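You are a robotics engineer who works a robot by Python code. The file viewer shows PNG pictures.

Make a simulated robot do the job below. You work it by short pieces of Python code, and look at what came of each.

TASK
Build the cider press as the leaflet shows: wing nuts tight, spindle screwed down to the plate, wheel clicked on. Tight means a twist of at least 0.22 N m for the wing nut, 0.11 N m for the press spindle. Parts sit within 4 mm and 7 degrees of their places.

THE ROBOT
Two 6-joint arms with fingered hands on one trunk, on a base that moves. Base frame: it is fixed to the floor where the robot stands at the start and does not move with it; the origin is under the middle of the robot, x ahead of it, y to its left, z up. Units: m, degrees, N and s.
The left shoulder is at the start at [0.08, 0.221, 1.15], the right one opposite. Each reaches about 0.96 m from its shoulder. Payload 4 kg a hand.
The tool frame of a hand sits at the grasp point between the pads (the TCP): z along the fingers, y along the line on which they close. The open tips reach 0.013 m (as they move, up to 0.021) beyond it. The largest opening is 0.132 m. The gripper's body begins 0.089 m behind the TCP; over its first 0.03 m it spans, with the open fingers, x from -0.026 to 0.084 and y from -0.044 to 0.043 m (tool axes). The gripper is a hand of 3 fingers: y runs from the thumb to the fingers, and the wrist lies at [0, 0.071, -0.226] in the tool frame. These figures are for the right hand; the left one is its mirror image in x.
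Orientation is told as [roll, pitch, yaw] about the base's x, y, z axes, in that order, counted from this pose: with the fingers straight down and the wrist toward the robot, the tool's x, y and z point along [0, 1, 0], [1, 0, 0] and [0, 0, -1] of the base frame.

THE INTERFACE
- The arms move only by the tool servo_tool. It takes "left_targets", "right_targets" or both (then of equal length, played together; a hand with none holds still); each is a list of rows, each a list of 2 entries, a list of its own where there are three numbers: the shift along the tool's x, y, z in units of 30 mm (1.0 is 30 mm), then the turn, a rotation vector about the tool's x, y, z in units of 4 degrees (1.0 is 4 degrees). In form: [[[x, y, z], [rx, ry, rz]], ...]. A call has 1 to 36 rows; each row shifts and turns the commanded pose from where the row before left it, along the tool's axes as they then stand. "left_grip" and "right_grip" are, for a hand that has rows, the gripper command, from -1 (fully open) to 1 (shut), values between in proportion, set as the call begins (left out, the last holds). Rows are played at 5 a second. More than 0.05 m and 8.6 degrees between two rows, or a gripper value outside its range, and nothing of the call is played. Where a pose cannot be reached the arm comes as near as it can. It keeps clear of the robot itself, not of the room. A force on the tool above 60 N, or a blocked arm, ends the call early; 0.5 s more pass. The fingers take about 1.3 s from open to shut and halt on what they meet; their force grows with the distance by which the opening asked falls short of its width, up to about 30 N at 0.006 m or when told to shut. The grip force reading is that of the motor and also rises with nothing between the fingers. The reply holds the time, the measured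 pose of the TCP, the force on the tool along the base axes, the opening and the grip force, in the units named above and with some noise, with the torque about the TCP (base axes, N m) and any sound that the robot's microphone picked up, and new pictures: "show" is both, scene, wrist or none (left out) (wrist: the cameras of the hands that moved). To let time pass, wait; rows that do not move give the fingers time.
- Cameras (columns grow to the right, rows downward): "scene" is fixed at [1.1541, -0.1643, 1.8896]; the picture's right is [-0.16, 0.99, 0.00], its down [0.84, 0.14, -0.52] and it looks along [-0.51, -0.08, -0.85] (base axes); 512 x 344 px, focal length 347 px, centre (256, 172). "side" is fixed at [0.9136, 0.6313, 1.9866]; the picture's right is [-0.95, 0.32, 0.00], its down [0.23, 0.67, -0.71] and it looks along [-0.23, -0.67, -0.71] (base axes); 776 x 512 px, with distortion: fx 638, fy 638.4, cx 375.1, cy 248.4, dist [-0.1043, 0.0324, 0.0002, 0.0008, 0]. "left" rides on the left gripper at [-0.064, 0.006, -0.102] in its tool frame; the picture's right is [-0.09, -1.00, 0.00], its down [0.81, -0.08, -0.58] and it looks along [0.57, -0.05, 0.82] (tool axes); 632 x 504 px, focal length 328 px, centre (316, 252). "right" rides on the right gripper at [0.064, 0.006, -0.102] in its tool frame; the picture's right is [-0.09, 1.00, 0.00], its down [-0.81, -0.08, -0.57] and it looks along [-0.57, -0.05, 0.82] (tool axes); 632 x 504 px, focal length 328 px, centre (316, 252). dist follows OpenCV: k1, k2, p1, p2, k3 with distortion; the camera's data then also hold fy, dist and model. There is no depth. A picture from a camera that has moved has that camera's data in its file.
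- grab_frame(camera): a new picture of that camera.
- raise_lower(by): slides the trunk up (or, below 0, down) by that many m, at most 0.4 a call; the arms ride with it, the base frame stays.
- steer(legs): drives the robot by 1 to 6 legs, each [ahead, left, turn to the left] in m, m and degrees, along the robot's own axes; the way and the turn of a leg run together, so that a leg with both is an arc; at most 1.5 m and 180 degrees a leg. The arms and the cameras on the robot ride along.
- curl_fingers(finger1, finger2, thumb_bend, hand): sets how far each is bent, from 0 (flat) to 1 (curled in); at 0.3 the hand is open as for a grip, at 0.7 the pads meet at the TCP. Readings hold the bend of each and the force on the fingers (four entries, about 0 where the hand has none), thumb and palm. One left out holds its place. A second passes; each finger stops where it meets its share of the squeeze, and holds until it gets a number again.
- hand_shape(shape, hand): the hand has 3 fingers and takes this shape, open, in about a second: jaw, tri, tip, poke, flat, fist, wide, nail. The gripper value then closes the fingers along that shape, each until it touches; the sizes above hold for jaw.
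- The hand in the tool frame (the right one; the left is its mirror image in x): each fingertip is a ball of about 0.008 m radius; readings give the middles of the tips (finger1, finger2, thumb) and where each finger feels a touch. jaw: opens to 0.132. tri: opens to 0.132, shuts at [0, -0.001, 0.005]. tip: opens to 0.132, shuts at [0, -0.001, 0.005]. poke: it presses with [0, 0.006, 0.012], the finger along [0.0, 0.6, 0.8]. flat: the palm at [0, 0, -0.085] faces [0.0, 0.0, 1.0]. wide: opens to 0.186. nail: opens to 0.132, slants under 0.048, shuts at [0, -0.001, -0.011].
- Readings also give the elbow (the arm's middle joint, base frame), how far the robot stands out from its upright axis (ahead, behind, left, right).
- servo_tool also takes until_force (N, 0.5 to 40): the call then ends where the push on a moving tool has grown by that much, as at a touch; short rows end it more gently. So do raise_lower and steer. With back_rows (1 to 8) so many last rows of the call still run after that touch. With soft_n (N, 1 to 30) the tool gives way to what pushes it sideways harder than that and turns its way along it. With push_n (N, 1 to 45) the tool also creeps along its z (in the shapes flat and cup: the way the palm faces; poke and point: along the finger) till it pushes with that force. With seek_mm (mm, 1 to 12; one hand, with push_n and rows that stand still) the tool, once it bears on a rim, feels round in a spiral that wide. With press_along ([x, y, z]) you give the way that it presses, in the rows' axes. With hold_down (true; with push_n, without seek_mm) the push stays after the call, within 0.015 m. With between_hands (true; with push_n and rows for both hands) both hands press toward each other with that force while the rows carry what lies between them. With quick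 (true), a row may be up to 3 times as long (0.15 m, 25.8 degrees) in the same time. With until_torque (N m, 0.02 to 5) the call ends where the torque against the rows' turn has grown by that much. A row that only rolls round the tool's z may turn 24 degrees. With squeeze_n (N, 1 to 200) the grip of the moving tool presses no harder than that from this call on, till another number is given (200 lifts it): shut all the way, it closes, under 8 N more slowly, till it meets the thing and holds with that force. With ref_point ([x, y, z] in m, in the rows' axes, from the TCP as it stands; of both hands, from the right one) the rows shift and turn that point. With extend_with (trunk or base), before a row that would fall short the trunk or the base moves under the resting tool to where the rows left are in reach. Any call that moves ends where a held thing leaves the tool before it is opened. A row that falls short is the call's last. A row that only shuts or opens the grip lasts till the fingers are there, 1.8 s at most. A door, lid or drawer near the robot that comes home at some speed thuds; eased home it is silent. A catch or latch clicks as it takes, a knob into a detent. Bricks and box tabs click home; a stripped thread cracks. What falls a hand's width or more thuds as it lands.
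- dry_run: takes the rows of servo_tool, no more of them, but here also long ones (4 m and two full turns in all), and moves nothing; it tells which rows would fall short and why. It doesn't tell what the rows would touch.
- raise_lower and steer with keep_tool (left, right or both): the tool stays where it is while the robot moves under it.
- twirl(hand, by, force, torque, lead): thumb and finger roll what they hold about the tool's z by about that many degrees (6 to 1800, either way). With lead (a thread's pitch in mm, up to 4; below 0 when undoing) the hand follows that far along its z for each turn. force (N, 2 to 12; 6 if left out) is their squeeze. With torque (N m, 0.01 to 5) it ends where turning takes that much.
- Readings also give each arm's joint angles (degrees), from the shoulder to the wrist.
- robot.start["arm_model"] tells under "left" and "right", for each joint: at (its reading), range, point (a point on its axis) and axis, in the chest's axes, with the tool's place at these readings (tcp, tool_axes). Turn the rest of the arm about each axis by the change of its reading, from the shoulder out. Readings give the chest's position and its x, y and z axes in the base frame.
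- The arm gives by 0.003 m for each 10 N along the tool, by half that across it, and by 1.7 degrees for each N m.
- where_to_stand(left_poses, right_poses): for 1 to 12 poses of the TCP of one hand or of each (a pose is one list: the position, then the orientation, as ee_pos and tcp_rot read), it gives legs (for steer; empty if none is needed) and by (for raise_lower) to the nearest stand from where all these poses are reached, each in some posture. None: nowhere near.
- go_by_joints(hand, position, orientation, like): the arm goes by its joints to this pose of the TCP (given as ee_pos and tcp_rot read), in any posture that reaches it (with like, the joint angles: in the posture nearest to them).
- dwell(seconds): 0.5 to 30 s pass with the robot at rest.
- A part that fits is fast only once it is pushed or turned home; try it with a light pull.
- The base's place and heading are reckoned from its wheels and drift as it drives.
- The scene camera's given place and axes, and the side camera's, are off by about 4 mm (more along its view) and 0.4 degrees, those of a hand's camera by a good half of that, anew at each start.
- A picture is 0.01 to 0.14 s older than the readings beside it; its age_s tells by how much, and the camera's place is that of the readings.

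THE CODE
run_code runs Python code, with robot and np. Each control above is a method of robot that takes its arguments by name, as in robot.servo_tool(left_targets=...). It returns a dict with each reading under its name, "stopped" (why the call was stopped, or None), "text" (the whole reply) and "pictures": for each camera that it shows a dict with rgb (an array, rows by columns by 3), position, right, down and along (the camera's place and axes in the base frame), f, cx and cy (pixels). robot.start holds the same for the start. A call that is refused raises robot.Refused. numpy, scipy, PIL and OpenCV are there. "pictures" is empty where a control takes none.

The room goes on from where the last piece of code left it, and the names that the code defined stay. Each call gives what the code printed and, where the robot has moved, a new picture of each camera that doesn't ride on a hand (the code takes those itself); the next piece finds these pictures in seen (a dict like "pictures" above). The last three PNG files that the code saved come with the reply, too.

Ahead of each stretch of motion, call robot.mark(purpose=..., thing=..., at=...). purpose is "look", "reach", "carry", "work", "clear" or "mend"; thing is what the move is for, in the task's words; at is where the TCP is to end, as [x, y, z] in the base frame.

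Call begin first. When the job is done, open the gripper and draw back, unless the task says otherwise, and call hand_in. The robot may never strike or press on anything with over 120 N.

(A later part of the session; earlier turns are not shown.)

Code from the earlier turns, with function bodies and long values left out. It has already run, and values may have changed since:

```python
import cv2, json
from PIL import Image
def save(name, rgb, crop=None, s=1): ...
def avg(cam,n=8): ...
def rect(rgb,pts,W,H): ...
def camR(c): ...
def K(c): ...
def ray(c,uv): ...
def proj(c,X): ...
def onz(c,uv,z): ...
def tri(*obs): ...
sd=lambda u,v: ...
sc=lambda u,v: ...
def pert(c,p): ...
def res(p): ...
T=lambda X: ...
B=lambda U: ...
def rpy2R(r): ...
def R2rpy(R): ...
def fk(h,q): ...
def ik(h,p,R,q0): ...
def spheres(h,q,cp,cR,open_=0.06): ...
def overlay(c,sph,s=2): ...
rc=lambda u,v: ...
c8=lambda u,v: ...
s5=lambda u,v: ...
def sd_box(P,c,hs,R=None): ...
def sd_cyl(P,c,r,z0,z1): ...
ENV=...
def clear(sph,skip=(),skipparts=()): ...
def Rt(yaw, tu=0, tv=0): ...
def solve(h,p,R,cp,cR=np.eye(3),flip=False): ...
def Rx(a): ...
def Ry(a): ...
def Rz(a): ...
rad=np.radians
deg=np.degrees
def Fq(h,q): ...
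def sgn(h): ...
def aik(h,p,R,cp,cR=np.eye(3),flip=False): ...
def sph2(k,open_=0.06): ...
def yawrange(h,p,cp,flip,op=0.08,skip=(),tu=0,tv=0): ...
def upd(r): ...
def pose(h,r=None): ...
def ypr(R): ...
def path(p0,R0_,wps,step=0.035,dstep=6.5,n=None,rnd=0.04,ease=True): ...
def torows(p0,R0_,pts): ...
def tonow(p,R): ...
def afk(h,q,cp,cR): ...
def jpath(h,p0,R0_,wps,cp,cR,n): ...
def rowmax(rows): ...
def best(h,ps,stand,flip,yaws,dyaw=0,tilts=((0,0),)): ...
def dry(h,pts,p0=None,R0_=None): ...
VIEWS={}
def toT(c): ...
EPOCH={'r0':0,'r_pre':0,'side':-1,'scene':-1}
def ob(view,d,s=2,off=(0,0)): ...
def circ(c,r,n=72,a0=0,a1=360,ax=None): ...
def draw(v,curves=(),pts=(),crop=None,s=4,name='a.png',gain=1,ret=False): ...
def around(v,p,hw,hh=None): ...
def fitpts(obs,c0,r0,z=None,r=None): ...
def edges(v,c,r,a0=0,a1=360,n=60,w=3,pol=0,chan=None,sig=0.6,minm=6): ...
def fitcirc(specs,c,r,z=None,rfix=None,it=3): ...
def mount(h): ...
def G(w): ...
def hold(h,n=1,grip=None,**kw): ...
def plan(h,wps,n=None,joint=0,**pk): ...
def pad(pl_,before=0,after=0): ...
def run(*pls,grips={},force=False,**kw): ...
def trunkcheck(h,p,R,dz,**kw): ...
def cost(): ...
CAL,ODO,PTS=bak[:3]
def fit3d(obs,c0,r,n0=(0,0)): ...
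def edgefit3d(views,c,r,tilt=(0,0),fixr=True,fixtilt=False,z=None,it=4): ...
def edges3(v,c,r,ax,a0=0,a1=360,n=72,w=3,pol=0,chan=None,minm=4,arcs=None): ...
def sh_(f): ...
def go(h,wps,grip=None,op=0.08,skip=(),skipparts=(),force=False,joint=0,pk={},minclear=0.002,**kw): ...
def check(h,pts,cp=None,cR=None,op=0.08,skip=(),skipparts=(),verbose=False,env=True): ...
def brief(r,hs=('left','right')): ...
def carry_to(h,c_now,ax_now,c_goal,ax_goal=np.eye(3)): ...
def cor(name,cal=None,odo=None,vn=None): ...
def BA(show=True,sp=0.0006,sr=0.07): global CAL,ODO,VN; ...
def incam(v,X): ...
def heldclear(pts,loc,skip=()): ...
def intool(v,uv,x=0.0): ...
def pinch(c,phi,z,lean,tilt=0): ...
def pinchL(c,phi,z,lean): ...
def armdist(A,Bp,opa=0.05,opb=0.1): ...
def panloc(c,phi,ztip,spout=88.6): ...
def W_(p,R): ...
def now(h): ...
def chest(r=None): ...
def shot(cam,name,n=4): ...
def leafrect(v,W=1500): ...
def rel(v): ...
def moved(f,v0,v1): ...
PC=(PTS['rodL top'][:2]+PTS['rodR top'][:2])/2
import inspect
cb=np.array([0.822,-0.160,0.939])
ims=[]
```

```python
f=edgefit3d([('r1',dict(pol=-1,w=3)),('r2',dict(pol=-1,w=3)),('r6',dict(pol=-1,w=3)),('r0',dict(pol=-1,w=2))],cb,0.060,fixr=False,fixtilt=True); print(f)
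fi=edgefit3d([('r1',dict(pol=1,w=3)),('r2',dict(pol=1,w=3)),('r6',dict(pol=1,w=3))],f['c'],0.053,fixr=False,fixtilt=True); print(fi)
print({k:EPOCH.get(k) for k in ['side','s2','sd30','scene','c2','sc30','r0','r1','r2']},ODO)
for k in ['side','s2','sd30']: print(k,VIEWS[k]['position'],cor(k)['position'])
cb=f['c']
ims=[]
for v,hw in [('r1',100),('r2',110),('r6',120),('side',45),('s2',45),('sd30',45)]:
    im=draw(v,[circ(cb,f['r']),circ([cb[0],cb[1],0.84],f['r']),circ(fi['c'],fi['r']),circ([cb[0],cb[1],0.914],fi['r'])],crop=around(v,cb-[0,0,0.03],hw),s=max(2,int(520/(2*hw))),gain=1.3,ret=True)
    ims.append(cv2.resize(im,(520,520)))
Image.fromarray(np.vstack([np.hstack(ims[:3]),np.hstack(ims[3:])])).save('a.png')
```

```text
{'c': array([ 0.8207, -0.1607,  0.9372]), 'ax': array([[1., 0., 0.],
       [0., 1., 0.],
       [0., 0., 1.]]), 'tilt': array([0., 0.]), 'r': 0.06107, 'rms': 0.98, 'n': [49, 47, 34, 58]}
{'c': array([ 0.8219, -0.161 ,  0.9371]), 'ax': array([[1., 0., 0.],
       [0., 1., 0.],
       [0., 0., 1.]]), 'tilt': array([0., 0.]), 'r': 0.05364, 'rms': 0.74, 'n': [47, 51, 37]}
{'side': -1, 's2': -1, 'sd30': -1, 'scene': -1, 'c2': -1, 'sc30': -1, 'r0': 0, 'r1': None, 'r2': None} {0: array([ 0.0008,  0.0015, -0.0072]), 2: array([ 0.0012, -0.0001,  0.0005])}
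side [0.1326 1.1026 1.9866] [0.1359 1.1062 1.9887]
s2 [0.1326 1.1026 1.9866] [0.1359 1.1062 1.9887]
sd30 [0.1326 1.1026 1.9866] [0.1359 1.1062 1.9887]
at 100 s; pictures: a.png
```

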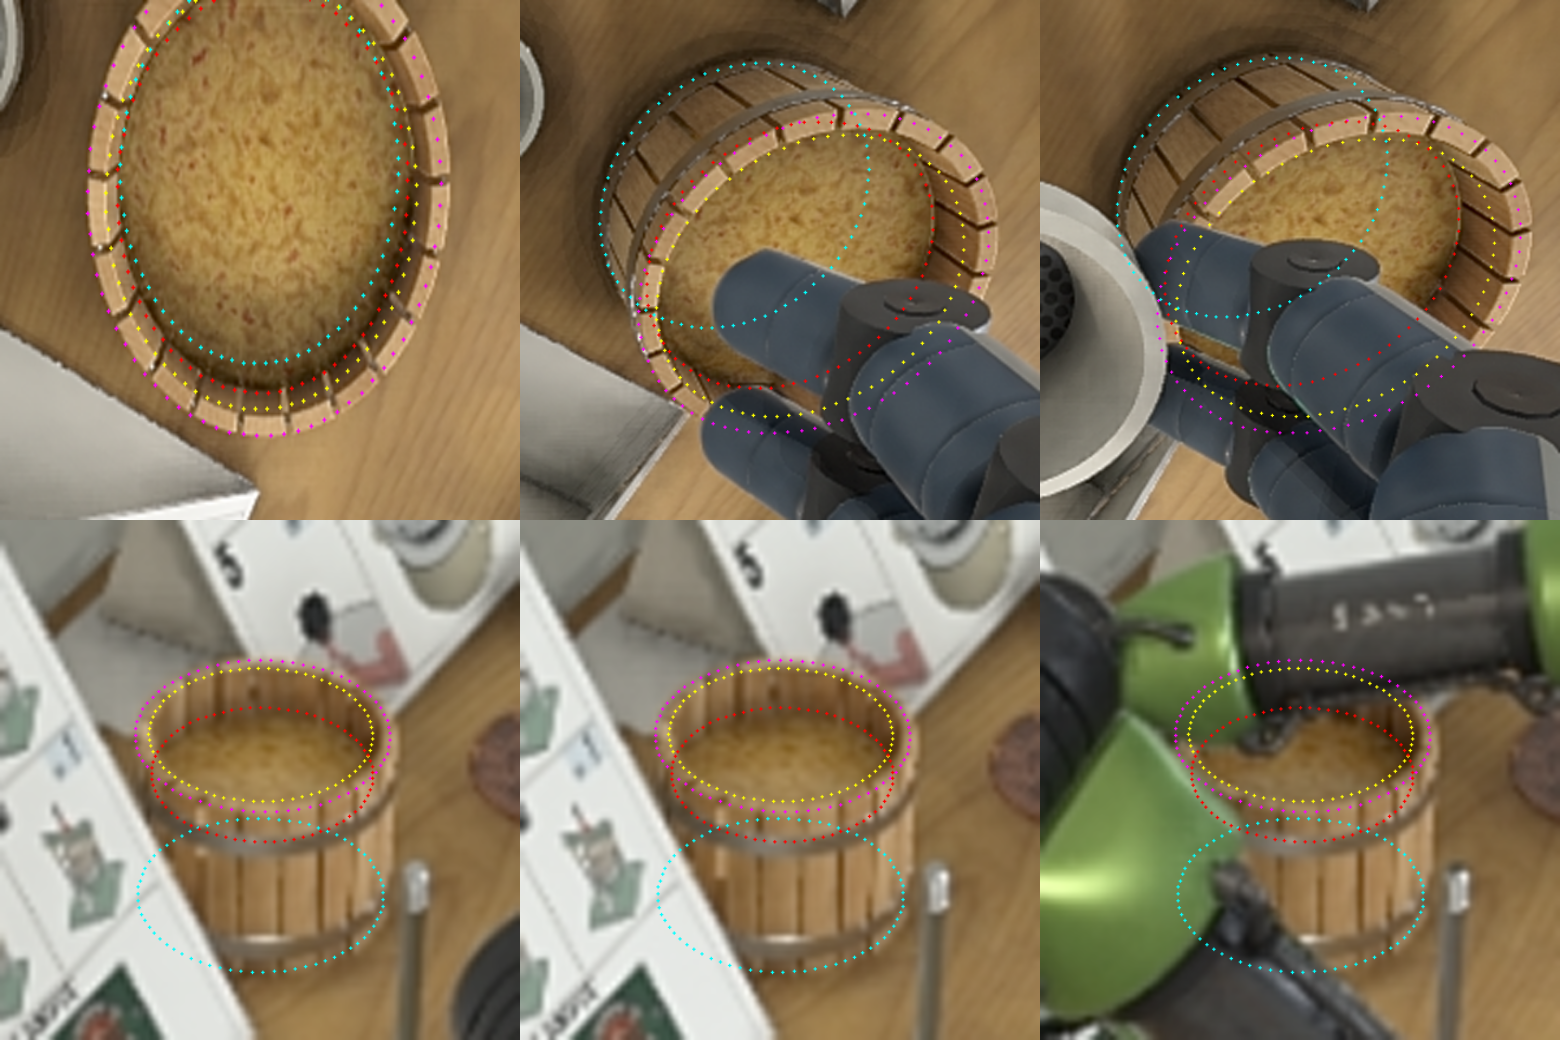

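```python
CB=np.array([0.8212,-0.1608]); 
ENV['pan']=lambda P:sd_cyl(P,(0.614,0.209),0.078,0.83,0.956)
ENV['basket']=lambda P:sd_cyl(P,CB,0.060,0.83,0.939)
cp,cR=chest(); print(cp); p0,R0_=now('right'); print(p0,ypr(R0_))
for yaw in [-60,-75,-90,-105,-120,-135,-150]:
    for z in (0.926,1.06):
        k=aik('right',np.r_[CB,z],Rt(yaw),cp,cR,True)
        print('pick',yaw,z,k['q'].round(),round(k['m']),clear(sph2(k,0.14),skip=('basket',)))
for yaw in [-20,-30,-45,-60,-75,-90]:
    for z in (1.018,1.07):
        k=aik('right',np.r_[PC,z],Rt(yaw),cp,cR,True)
        print('place',yaw,z,k['q'].round(),round(k['m']),clear(sph2(k,0.14),skip=('basket',)))
```

```text
[0.1798 0.0715 1.5341]
[0.6794 0.1692 0.9486] [ -0.23  14.98 -30.77]
pick -60 0.926 [   7.   46.    0.   25. -149.   97. -130.] 13 (0.014, 'leaf2', 'fing')
pick -60 1.06 [   7.   38.    0.   62. -143.  121. -113.] -6 (0.065, 'leaf2', 'fing')
pick -75 0.926 [   8.   39.    0.   38. -143.   94. -116.] 21 (0.013, 'leaf2', 'fing')
pick -75 1.06 [   8.   35.    0.   67. -139.  114. -100.] 1 (0.073, 'leaf', 'fing')
pick -90 0.926 [   8.   34.    0.   47. -140.   88. -102.] 24 (0.009, 'leaf', 'fing')
pick -90 1.06 [   8.   32.    0.   73. -138.  106.  -87.] 9 (0.055, 'leaf', 'fing')
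pick -105 0.926 [   8.   29.    0.   54. -140.   81.  -89.] 24 (0.015, 'leaf', 'fing')
pick -105 1.06 [   8.   29.    0.   78. -140.   98.  -74.] 17 (0.04, 'leaf', 'fing')
pick -120 0.926 [   8.   26.    0.   60. -141.   73.  -75.] 23 (0.028, 'leaf', 'fing')
pick -120 1.06 [   8.   26.    0.   82. -143.   91.  -61.] 21 (0.031, 'leaf', 'fing')
pick -135 0.926 [   7.   23.    0.   65. -146.   65.  -60.] 18 (0.042, 'leaf', 'fing')
pick -135 1.06 [   7.   24.    0.   86. -149.   83.  -48.] 15 (0.034, 'leaf', 'fing')
pick -150 0.926 [   5.   20.    0.   69. -154.   57.  -43.] 10 (0.057, 'leaf', 'fing')
pick -150 1.06 [   5.   22.    0.   89. -158.   77.  -34.] 6 (0.048, 'leaf', 'fing')
place -20 1.018 [ -38.   26.    0.   76. -141.  119. -108.] -4 (0.027, 'rods', 'cam')
place -20 1.07 [ -38.   27.    0.   82. -138.  125. -102.] -10 (0.056, 'rods', 'cam')
place -30 1.018 [ -38.   24.    0.   78. -140.  114.  -99.] 1 (0.037, 'rods', 'cam')
place -30 1.07 [ -38.   25.    0.   85. -137.  120.  -93.] -5 (0.063, 'rods', 'fing')
place -45 1.018 [ -37.   21.    0.   83. -139.  106.  -87.] 9 (0.047, 'rods', 'fing')
place -45 1.07 [ -37.   23.    0.   89. -137.  112.  -81.] 3 (0.047, 'rods', 'fing')
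place -60 1.018 [ -37.   18.    0.   87. -140.   97.  -75.] 18 (0.028, 'rods', 'fing')
place -60 1.07 [ -37.   20.    0.   93. -139.  103.  -69.] 12 (0.028, 'rods', 'fing')
place -75 1.018 [ -38.   15.    0.   91. -144.   89.  -62.] 20 (0.013, 'rods', 'fing')
place -75 1.07 [ -38.   17.    0.   97. -143.   95.  -57.] 20 (0.013, 'rods', 'fing')
place -90 1.018 [ -39.   13.    0.   94. -150.   81.  -49.] 14 (0.012, 'rods', 'fing')
place -90 1.07 [ -39.   15.    0.  101. -150.   88.  -45.] 14 (0.012, 'rods', 'fing')
at 100 s; pictures: none, as the robot has not moved
```

```python
robot.mark(purpose='clear',thing='juice pan',at=list(B(p0+[0.003,-0.002,0.04])))
R1=Rt(-36)@Rx(rad(10))
wpsA=[(p0+[0,0,0.018],R0_),(p0+[0.003,-0.002,0.04],R1)]
ptsA=path(p0,R0_,wpsA,n=4); check('right',ptsA,op=0.022,skip=('pan','ped'))
wpsB=[((0.715,0.12,1.02),Rt(-55)),((0.745,0.0,1.04),Rt(-80)),((0.79,-0.13,1.04),Rt(-110)),(np.r_[CB,0.995],Rt(-115))]
ptsB=path(*ptsA[-1],wpsB); check('right',ptsB,op=0.14,verbose=True)
```

```text
right rows 4 margin 4 max dq 9 clear (0.055, 'rods', 'fore', 0) q end [ -26.   32.    0.   58. -134.  111. -109.]
0 [0.687 0.16  0.993] [ -26.   31.    0.   61. -134.  110. -106.] 5 (0.035, 'pan', 'fing')
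1 [0.697 0.147 1.002] [ -25.   29.    0.   66. -135.  109. -101.] 6 (0.04, 'pan', 'fing')
2 [0.706 0.133 1.011] [ -24.   27.    0.   71. -137.  108.  -96.] 7 (0.045, 'pan', 'fing')
3 [0.714 0.115 1.019] [ -22.   26.    0.   75. -138.  107.  -92.] 8 (0.05, 'pan', 'fing')
4 [0.722 0.091 1.025] [ -20.   25.    0.   79. -139.  106.  -88.] 9 (0.055, 'pan', 'fing')
5 [0.729 0.063 1.03 ] [ -16.   23.    0.   82. -138.  106.  -85.] 9 (0.068, 'pan', 'fing')
6 [0.737 0.034 1.034] [ -13.   22.    0.   84. -138.  105.  -82.] 10 (0.084, 'leaf', 'fing')
7 [0.744 0.006 1.038] [ -10.   21.    0.   86. -139.  104.  -80.] 11 (0.085, 'leaf', 'fing')
8 [ 0.753 -0.021  1.04 ] [  -7.   21.    0.   87. -139.  103.  -77.] 12 (0.089, 'basket', 'fing')
9 [ 0.761 -0.048  1.04 ] [  -4.   21.    0.   87. -139.  101.  -75.] 14 (0.083, 'leaf', 'cam')
10 [ 0.771 -0.074  1.04 ] [  -1.   21.    0.   87. -140.   99.  -73.] 16 (0.078, 'leaf', 'fing')
11 [ 0.78 -0.1   1.04] [   2.   21.    0.   86. -140.   97.  -70.] 18 (0.064, 'leaf', 'fing')
12 [ 0.79  -0.123  1.034] [   4.   22.    0.   84. -141.   94.  -69.] 21 (0.045, 'leaf', 'fing')
13 [ 0.804 -0.143  1.02 ] [   6.   23.    0.   80. -142.   90.  -70.] 22 (0.023, 'leaf', 'fing')
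14 [ 0.816 -0.155  1.003] [   7.   25.    0.   75. -142.   87.  -71.] 22 (0.013, 'leaf', 'fing')
15 [ 0.821 -0.161  0.995] [   8.   26.    0.   72. -142.   85.  -72.] 22 (0.016, 'leaf', 'fing')
right rows 16 margin 5 max dq 5 clear (0.013, 'leaf', 'fing', 14) q end [   8.   26.    0.   72. -142.   85.  -72.]
at 100 s; pictures: none, as the robot has not moved
```

```python
r=go('right',wpsA,op=0.022,skip=('pan','ped'),pk=dict(n=4))
robot.mark(purpose='reach',thing='basket',at=list(B(np.r_[CB,0.926])))
wpsB=[((0.715,0.12,1.02),Rt(-55)),((0.745,0.0,1.04),Rt(-83)),((0.787,-0.135,1.04),Rt(-115)),(np.r_[CB,0.99],Rt(-122))]
Gw=lambda w:1-w/0.093
r=go('right',wpsB,grip=Gw(0.138),op=0.14)
shot('right','r25'); shot('left','l23')
draw('r25',[circ(np.r_[CB,0.938],0.060),circ(np.r_[CB,0.938],0.053)],s=2,name='a.png',gain=1.3)
draw('l23',[circ(np.r_[PC,0.9555],0.0776),circ(np.r_[PC,0.932],0.061)],s=2,name='b.png',gain=1.3)
print(r['text'])
```

```text
right rows 4 margin 4 max dq 9 clear (0.055, 'rods', 'fore', 0) q end [ -26.   32.    0.   58. -134.  111. -109.]
right T [0.6826 0.1647 0.9896] [  0.2   9.7 -35.8] F [ 0.8  0.8 -0.5] M [-0.02  -0.022  0.04 ] w 0.021 gf 0.0 q [ -26   32    0   59 -134  111 -109]
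  at [0.6841 0.1661 0.9883] [  0.08   9.91 -35.72] err mm [ 1.6 -1.1 -0.2]
right rows 16 margin 5 max dq 6 clear (0.015, 'leaf', 'fing', 14) q end [   8.   24.    0.   73. -144.   81.  -66.]
right T [ 0.819  -0.1621  0.9894] [   0.2    0.2 -122.2] F [-0.   0.6  0.9] M [-0.009  0.035  0.   ] w 0.1375 gf 0.1 q [   8   23    0   75 -144   81  -66]
  at [ 0.8203 -0.1616  0.9883] [   0.19    0.13 -122.17] err mm [-0.9 -0.8 -1.7]
a.png crop (0, 0) scale 2
b.png crop (0, 0) scale 2
clock: 105.2
left_ee_pos: [0.7459, -0.2202, 1.1859]
left_tcp_rot: [0.2, 0.3, 101.1]
left_contact_force: [0.3, -0.6, 0.0]
left_moment: [-0.01, 0.02, -0.01]
left_width: 0.0777
left_finger_force: 0.0
left_shape: jaw
left_bend: [0.46, 0.46, 0.47]
left_finger forces: [0.0, 0.1, 0.0, 0.1, 0.1, 0.1]
left_fingertips: [[-0.0117, 0.0482, 0.0054], [0.0123, 0.0468, 0.0046], [0.0, -0.0478, 0.0044]]
left_joint angles: [25.1, 13.3, 0.0, 126.1, 34.6, -109.9, 145.4]
left_elbow: [0.4986, -0.0472, 1.1763]
right_ee_pos: [0.4213, -0.7208, 0.9894]
right_tcp_rot: [0.2, 0.2, -170.7]
right_contact_force: [0.4, 0.4, 0.9]
right_moment: [0.02, 0.03, 0.0]
right_width: 0.1375
right_finger_force: 0.1
right_shape: wide
right_bend: [0.27, 0.27, 0.3]
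right_finger forces: [0.0, 0.1, 0.1, 0.1, 0.0, 0.0]
right_fingertips: [[0.0124, 0.077, 0.0042], [-0.0123, 0.0779, 0.0035], [0.0001, -0.0779, 0.0033]]
right_joint angles: [7.7, 23.4, 0.0, 74.7, -143.5, 80.8, -66.1]
right_elbow: [0.1551, -0.4431, 1.2039]
right joints allow a turn about the tool's z of: [40.0, -70.0]
trunk travel left (down, up): [-0.787, 0.053]
robot x, y, heading: [0.1662, -0.0849, -48.7]
stands out: [0.721, 0.29, 0.436, 0.353]
chest position: [0.1698, -0.0874, 1.5347]
chest axes: [[0.661, -0.7504, -0.0026], [0.7504, 0.661, -0.0002], [0.0019, -0.0019, 1.0]]
at 105 s; pictures: scene, side, a.png, b.png
```

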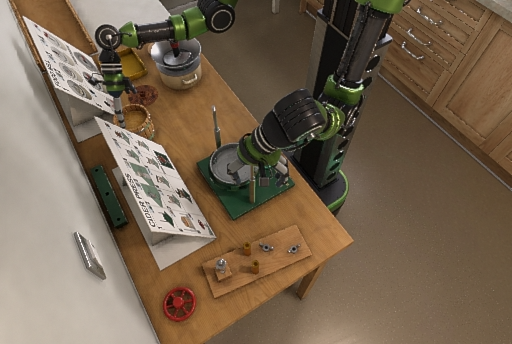

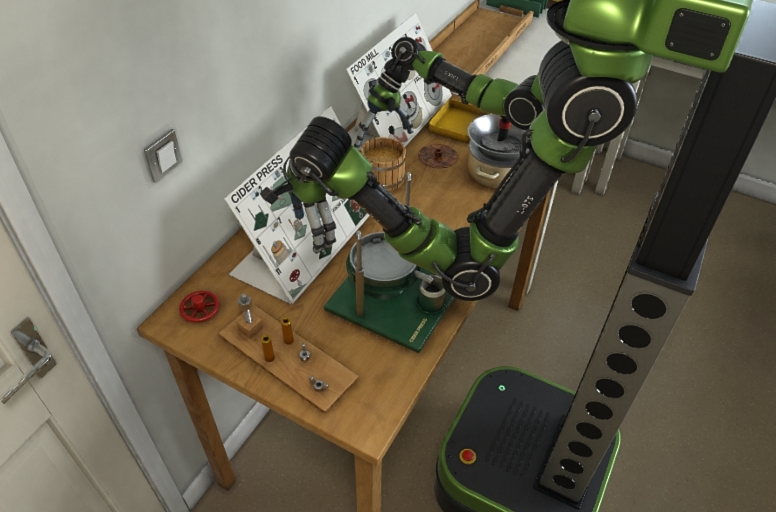

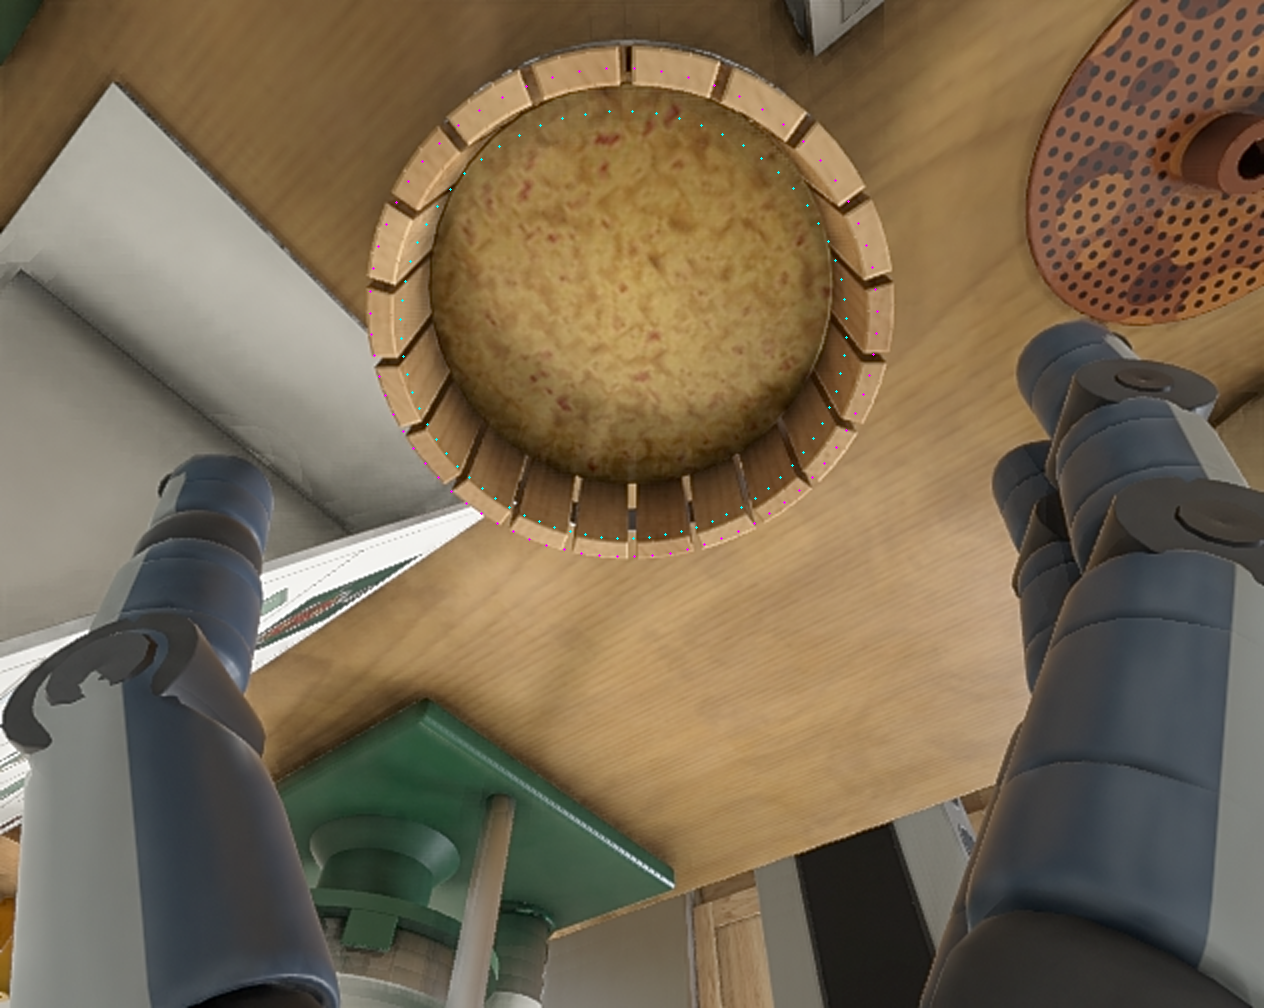

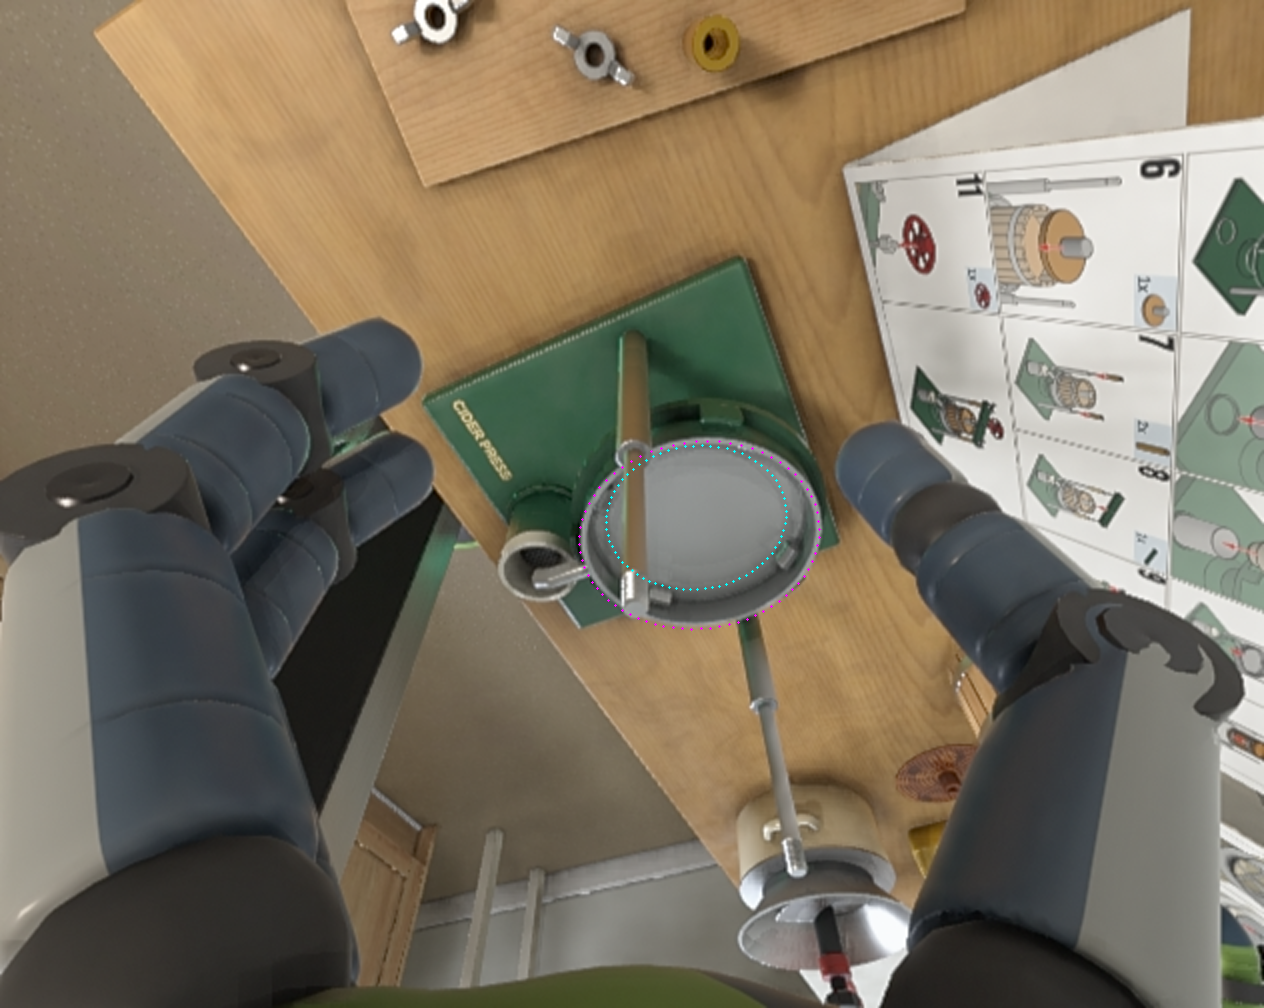

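```python
f=edgefit3d([('r25',dict(pol=-1,w=14))],np.r_[CB,0.939],0.061,fixr=False,fixtilt=True,z=0.940); print(f)
for z in (0.938,0.940,0.942):
    f=edgefit3d([('r25',dict(pol=-1,w=4))],f['c'],f['r'],fixr=False,fixtilt=True,z=z); print(f['c'],f['r'],f['rms'])
f=edgefit3d([('r25',dict(pol=-1,w=4)),('r1',dict(pol=-1,w=3)),('r2',dict(pol=-1,w=3,arcs=[(200,360)])),('r6',dict(pol=-1,w=3,arcs=[(200,360)])),('r0',dict(pol=-1,w=2,arcs=[(-90,90)]))],f['c'],f['r'],fixr=False,fixtilt=True); print(f)
draw('r25',[circ(f['c'],f['r'],180),circ(f['c'],f['r']-0.007,180)],crop=(160,0,470,300),s=4,name='a.png',gain=1.3)
print(rel('r25')[0],now('right')[0])
```

```text
{'c': array([ 0.822 , -0.1635,  0.94  ]), 'ax': array([[1., 0., 0.],
       [0., 1., 0.],
       [0., 0., 1.]]), 'tilt': array([0., 0.]), 'r': 0.06109, 'rms': 0.38, 'n': [71]}
[ 0.8213 -0.163   0.938 ] 0.06195 0.4
[ 0.8219 -0.1635  0.94  ] 0.06112 0.39
[ 0.8226 -0.164   0.942 ] 0.06029 0.39
{'c': array([ 0.8217, -0.1635,  0.9404]), 'ax': array([[1., 0., 0.],
       [0., 1., 0.],
       [0., 0., 1.]]), 'tilt': array([0., 0.]), 'r': 0.06099, 'rms': 0.77, 'n': [69, 44, 28, 31, 26]}
a.png crop (160, 0) scale 4
[ 0.8203 -0.1616  0.9883] [ 0.8203 -0.1616  0.9883]
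at 105 s; pictures: a.png
```

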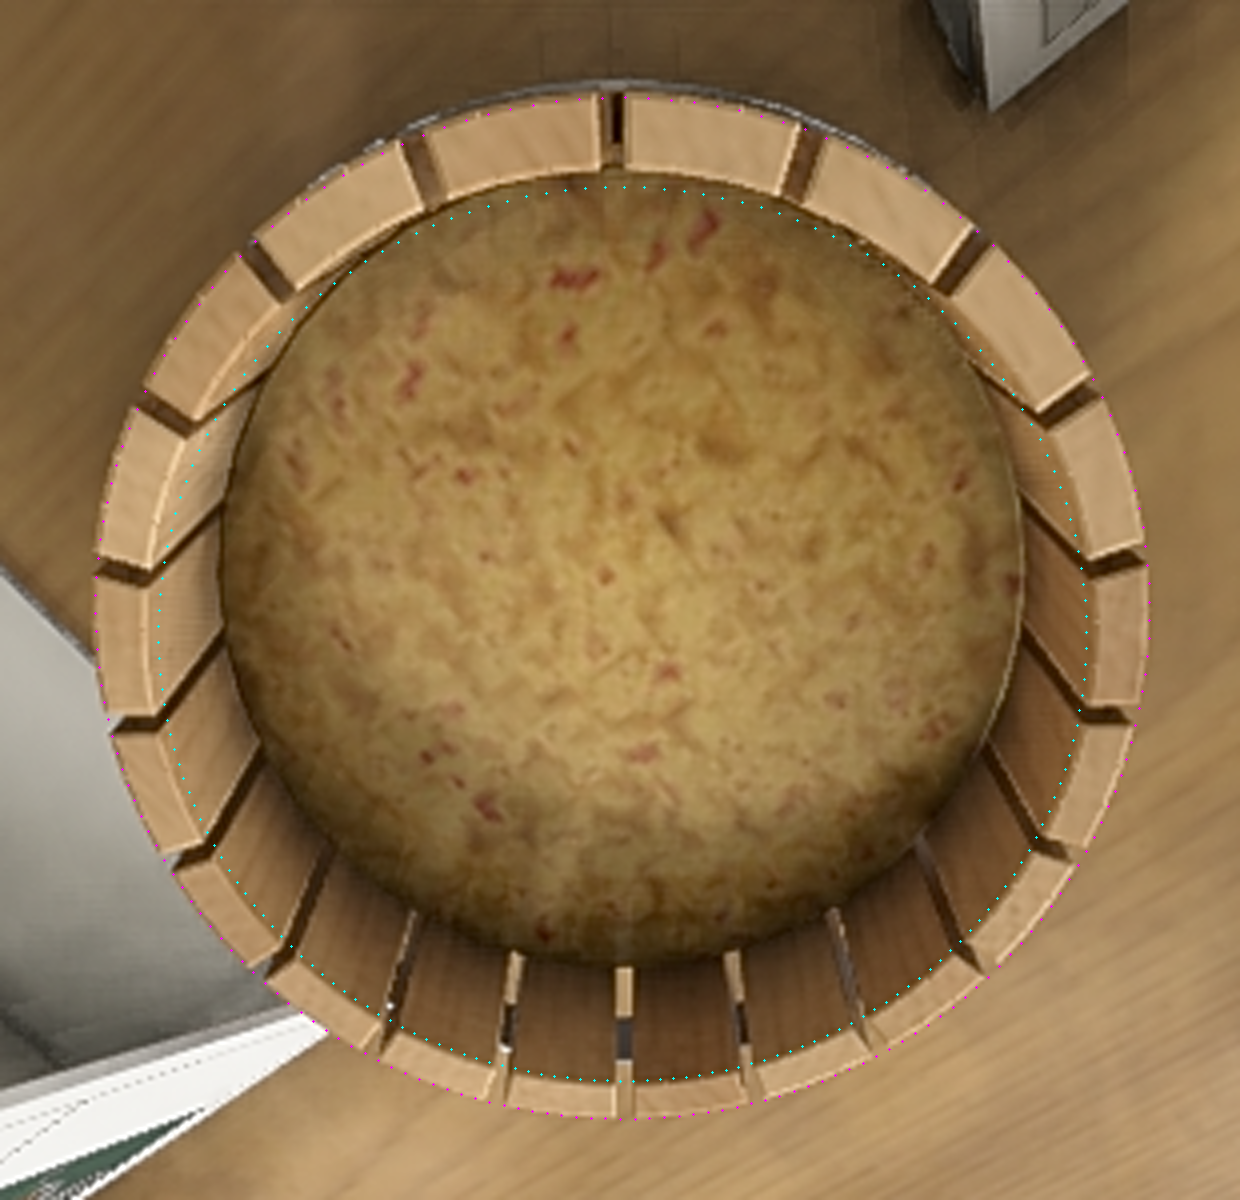

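```python
CB=np.array([0.8218,-0.1635]); RB=0.061
ENV['basket']=lambda P:sd_cyl(P,CB,0.061,0.83,0.940)
r=go('right',[(np.r_[CB,0.965],Rt(-122)),(np.r_[CB,0.926],Rt(-122))],op=0.138,skip=('basket',),pk=dict(n=5))
r=hold('right',1,grip=1.0)
print(r['right_finger forces'],r['right_fingertips'],r['right_bend'])
shot('right','r26')
draw('r26',[circ(np.r_[CB,0.940],0.061,180)],s=2,name='a.png',gain=1.3)
```

```text
right rows 5 margin 21 max dq 4 clear (0.024, 'leaf', 'fing', 0) q end [   8.   25.    0.   61. -142.   72.  -73.]
right T [ 0.8182 -0.1642  0.9275] [  -0.1   -0.1 -122. ] F [ 0.2 -0.4 -0.5] M [ 0.02   0.022 -0.01 ] w 0.1375 gf 0.2 q [   8   24    0   63 -142   73  -73]
  at [ 0.819  -0.1642  0.9274] [  -0.17    0.02 -122.08] err mm [-2.8 -0.7  1.4]
right T [ 0.8195 -0.1636  0.9286] [  -0.1    0.6 -122.2] F [-0.1  0.1  2.3] M [ 0.169 -0.096  0.05 ] w 0.1227 gf 29.8 q [   8   24    0   63 -141   73  -73]
[16.9, 16.1, 0.0, 0.0, 34.6, 0.1] [[0.0117, 0.0657, 0.0058], [-0.0118, 0.0657, 0.0058], [0.0, -0.0722, 0.0047]] [0.35, 0.35, 0.32]
a.png crop (0, 0) scale 2
at 108 s; pictures: scene, side, a.png
```

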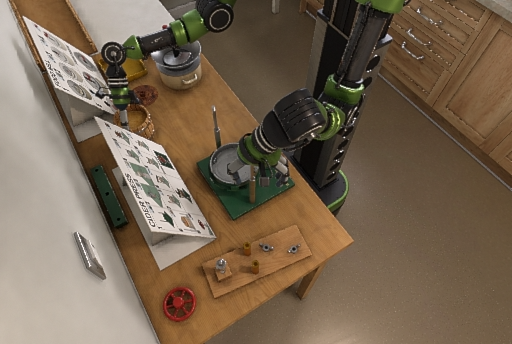

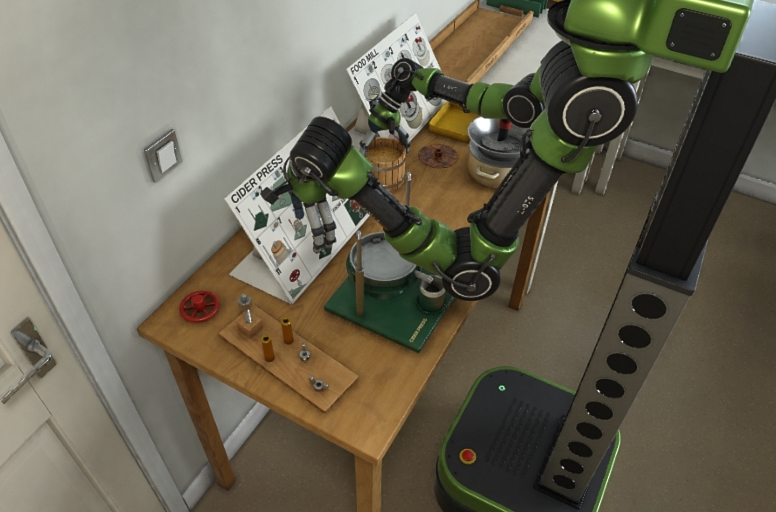

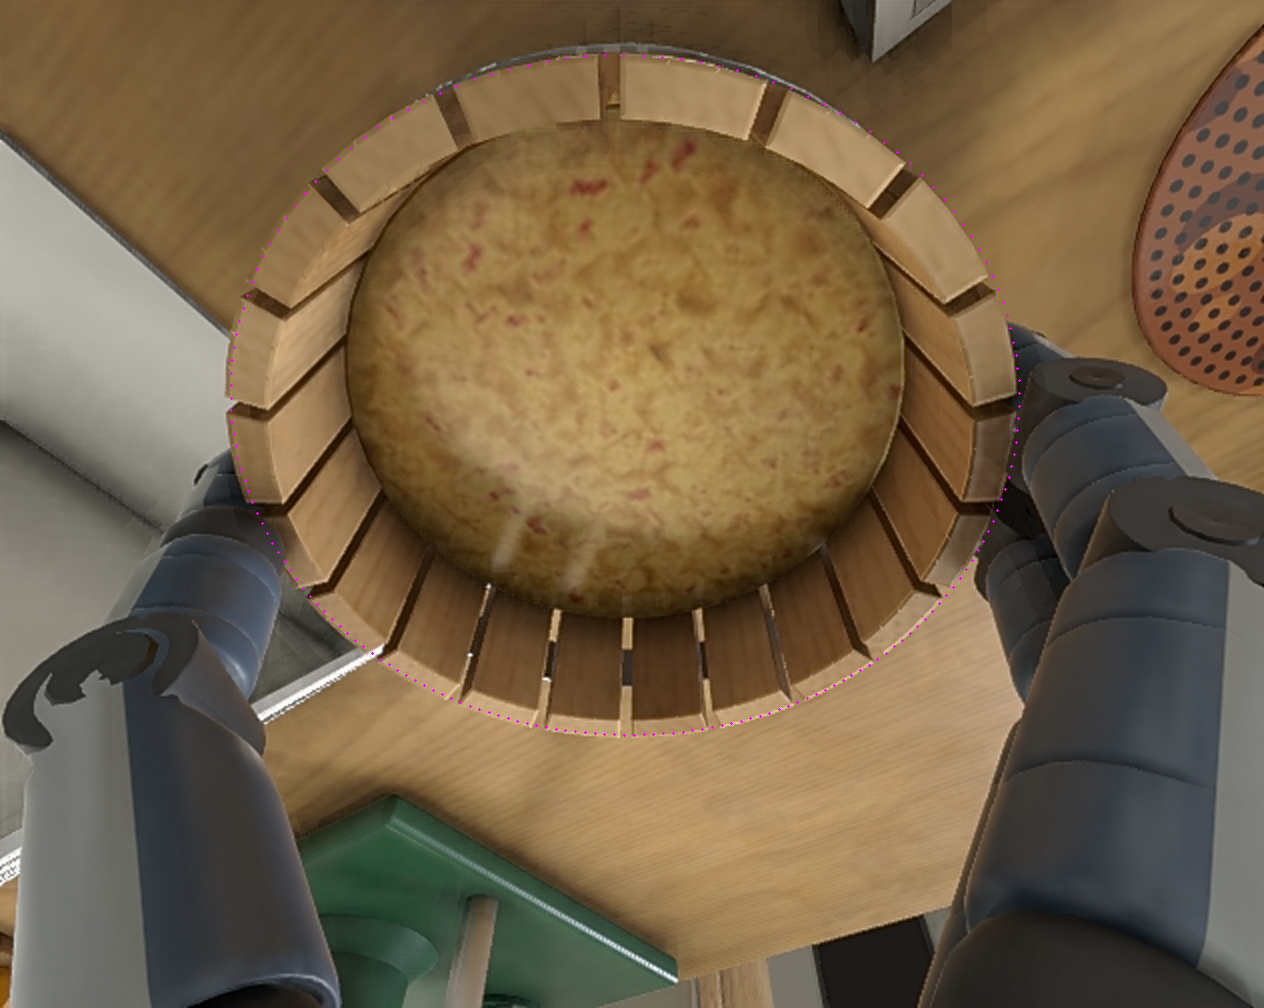

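```python
fb=edgefit3d([('r26',dict(pol=-1,w=5,arcs=[(-100,45),(75,215)]))],np.r_[CB,0.940],0.061,fixr=True); print(fb)
robot.mark(purpose='carry',thing='basket',at=list(B(np.r_[PC,1.02])))
p0,R0_=now('right')
r=go('right',[(p0+[-0.002,0,0.035],R0_)],op=0.122,skip=('basket',),pk=dict(n=3))
shot('right','r27'); c1,t1=moved(fb,'r26','r27')
f27=edgefit3d([('r27',dict(pol=-1,w=5,arcs=[(-100,45),(75,215)]))],c1,0.061,tilt=t1,fixr=True); print(c1,deg(t1),f27)
p1,R1=now('right')
loc=[(R1.T@(x-p1),0.002) for z in (0,-0.05,-0.1) for x in circ(f27['c']+[0,0,z],0.062,24)]
pg,Rg=carry_to('right',f27['c'],np.eye(3),np.r_[PC,1.07],Rz(rad(62)))
wps=[((0.80,-0.15,1.02),Rt(-118)),((0.745,-0.04,1.06),Rt(-98)),((0.722,0.10,1.06),Rt(-80)),((0.685,0.19,1.06),Rt(-67)),(pg,Rg)]
pts=path(p1,R1,wps,step=0.03); check('right',pts,op=0.122,skip=('basket',)); heldclear(pts,loc,skip=('basket',)); print(pg,ypr(Rg))
```

```text
{'c': array([ 0.8222, -0.1633,  0.9398]), 'ax': array([[ 0.9999,  0.0001,  0.0139],
       [ 0.0001,  0.9999, -0.0111],
       [-0.0139,  0.0111,  0.9998]]), 'tilt': array([0.6, 0.8]), 'r': 0.061, 'rms': 0.24, 'n': [54]}
right rows 3 margin 22 max dq 3 clear (0.031, 'leaf', 'fing', 2) q end [   8.   24.    0.   69. -142.   77.  -69.]
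right T [ 0.8168 -0.1646  0.9612] [  -0.1    0.  -122.1] F [-0.2 -0.6 -7.9] M [ 0.018  0.051 -0.02 ] w 0.1214 gf 30.2 q [   8   23    0   70 -143   78  -69]
  at [ 0.8185 -0.1627  0.9615] [  -0.11    0.09 -122.18] err mm [ 0.3 -0.1 -2.1]
[ 0.8205 -0.1633  0.9727] [0.229  1.0601] {'c': array([ 0.8209, -0.1631,  0.9722]), 'ax': array([[ 0.9998, -0.    ,  0.0206],
       [-0.    ,  1.    ,  0.0015],
       [-0.0206, -0.0015,  0.9998]]), 'tilt': array([-0.1,  1.2]), 'r': 0.061, 'rms': 0.28, 'n': [56]}
right rows 19 margin 13 max dq 6 clear (0.022, 'leaf', 'fing', 1) q end [ -37.   19.    0.   93. -139.  102.  -70.]
held clear (0.003, 'leaf', 'held', 4)
[0.6119 0.2068 1.0592] [ -0.11   0.09 -60.18]
at 109 s; pictures: scene, side
```

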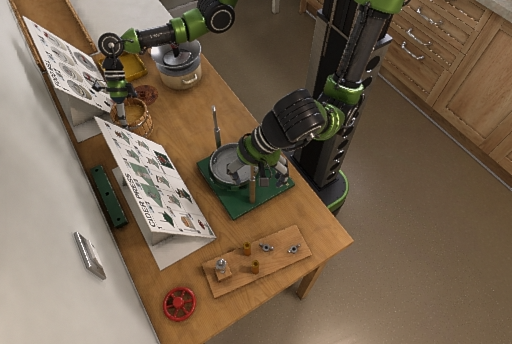

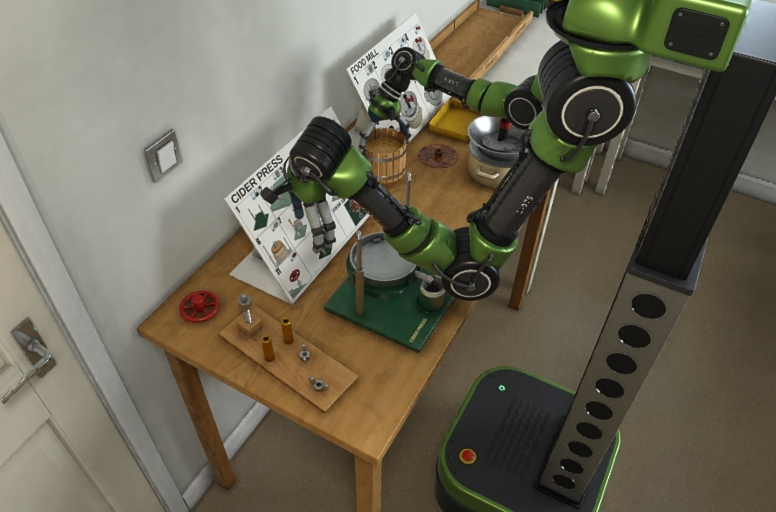

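```python
wps=[((0.785,-0.16,1.035),Rt(-116)),((0.735,-0.06,1.062),Rt(-98)),((0.722,0.10,1.062),Rt(-80)),((0.685,0.195,1.062),Rt(-67)),(pg,Rg)]
pts=path(p1,R1,wps,step=0.03); check('right',pts,op=0.122,skip=('basket',)); w=heldclear(pts,loc,skip=('basket',)); heldclear(pts,loc,skip=('basket','pan'))
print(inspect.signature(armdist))
if w>0.009:
    r=go('right',wps,op=0.122,skip=('basket',),pk=dict(step=0.03))
    shot('right','r28'); shot('left','l24'); c1,t1=moved(f27,'r27','r28')
    f28=edgefit3d([('r28',dict(pol=-1,w=5,arcs=[(-40,105),(135,275)]))],c1,0.061,tilt=t1,fixr=True); print(c1,deg(t1),f28)
    cur=[circ(f28['c'],0.061,180),circ(f28['c']-[0,0,0.1],0.061,180),circ(np.r_[PC,0.9555],0.0776,180)]
    draw('r28',cur,s=2,name='a.png',gain=1.3); draw('l24',cur,crop=around('l24',np.r_[PC,1.0],110),s=5,name='b.png',gain=1.3)
```

```text
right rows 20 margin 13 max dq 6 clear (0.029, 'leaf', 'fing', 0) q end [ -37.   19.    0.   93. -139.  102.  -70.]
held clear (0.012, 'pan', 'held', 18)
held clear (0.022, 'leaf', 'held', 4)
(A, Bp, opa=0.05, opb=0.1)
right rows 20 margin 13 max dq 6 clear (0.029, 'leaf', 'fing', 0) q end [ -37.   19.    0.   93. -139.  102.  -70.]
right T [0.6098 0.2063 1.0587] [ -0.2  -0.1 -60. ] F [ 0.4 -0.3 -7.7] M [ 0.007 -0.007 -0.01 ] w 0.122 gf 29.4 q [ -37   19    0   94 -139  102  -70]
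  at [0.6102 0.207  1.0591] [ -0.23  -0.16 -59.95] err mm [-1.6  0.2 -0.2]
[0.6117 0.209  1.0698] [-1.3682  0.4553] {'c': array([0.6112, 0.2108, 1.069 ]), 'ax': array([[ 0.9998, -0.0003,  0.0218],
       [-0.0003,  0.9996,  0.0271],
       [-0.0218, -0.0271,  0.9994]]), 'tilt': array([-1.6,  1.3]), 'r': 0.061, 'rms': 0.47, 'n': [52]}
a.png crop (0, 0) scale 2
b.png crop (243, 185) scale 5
at 114 s; pictures: scene, side, a.png, b.png
```

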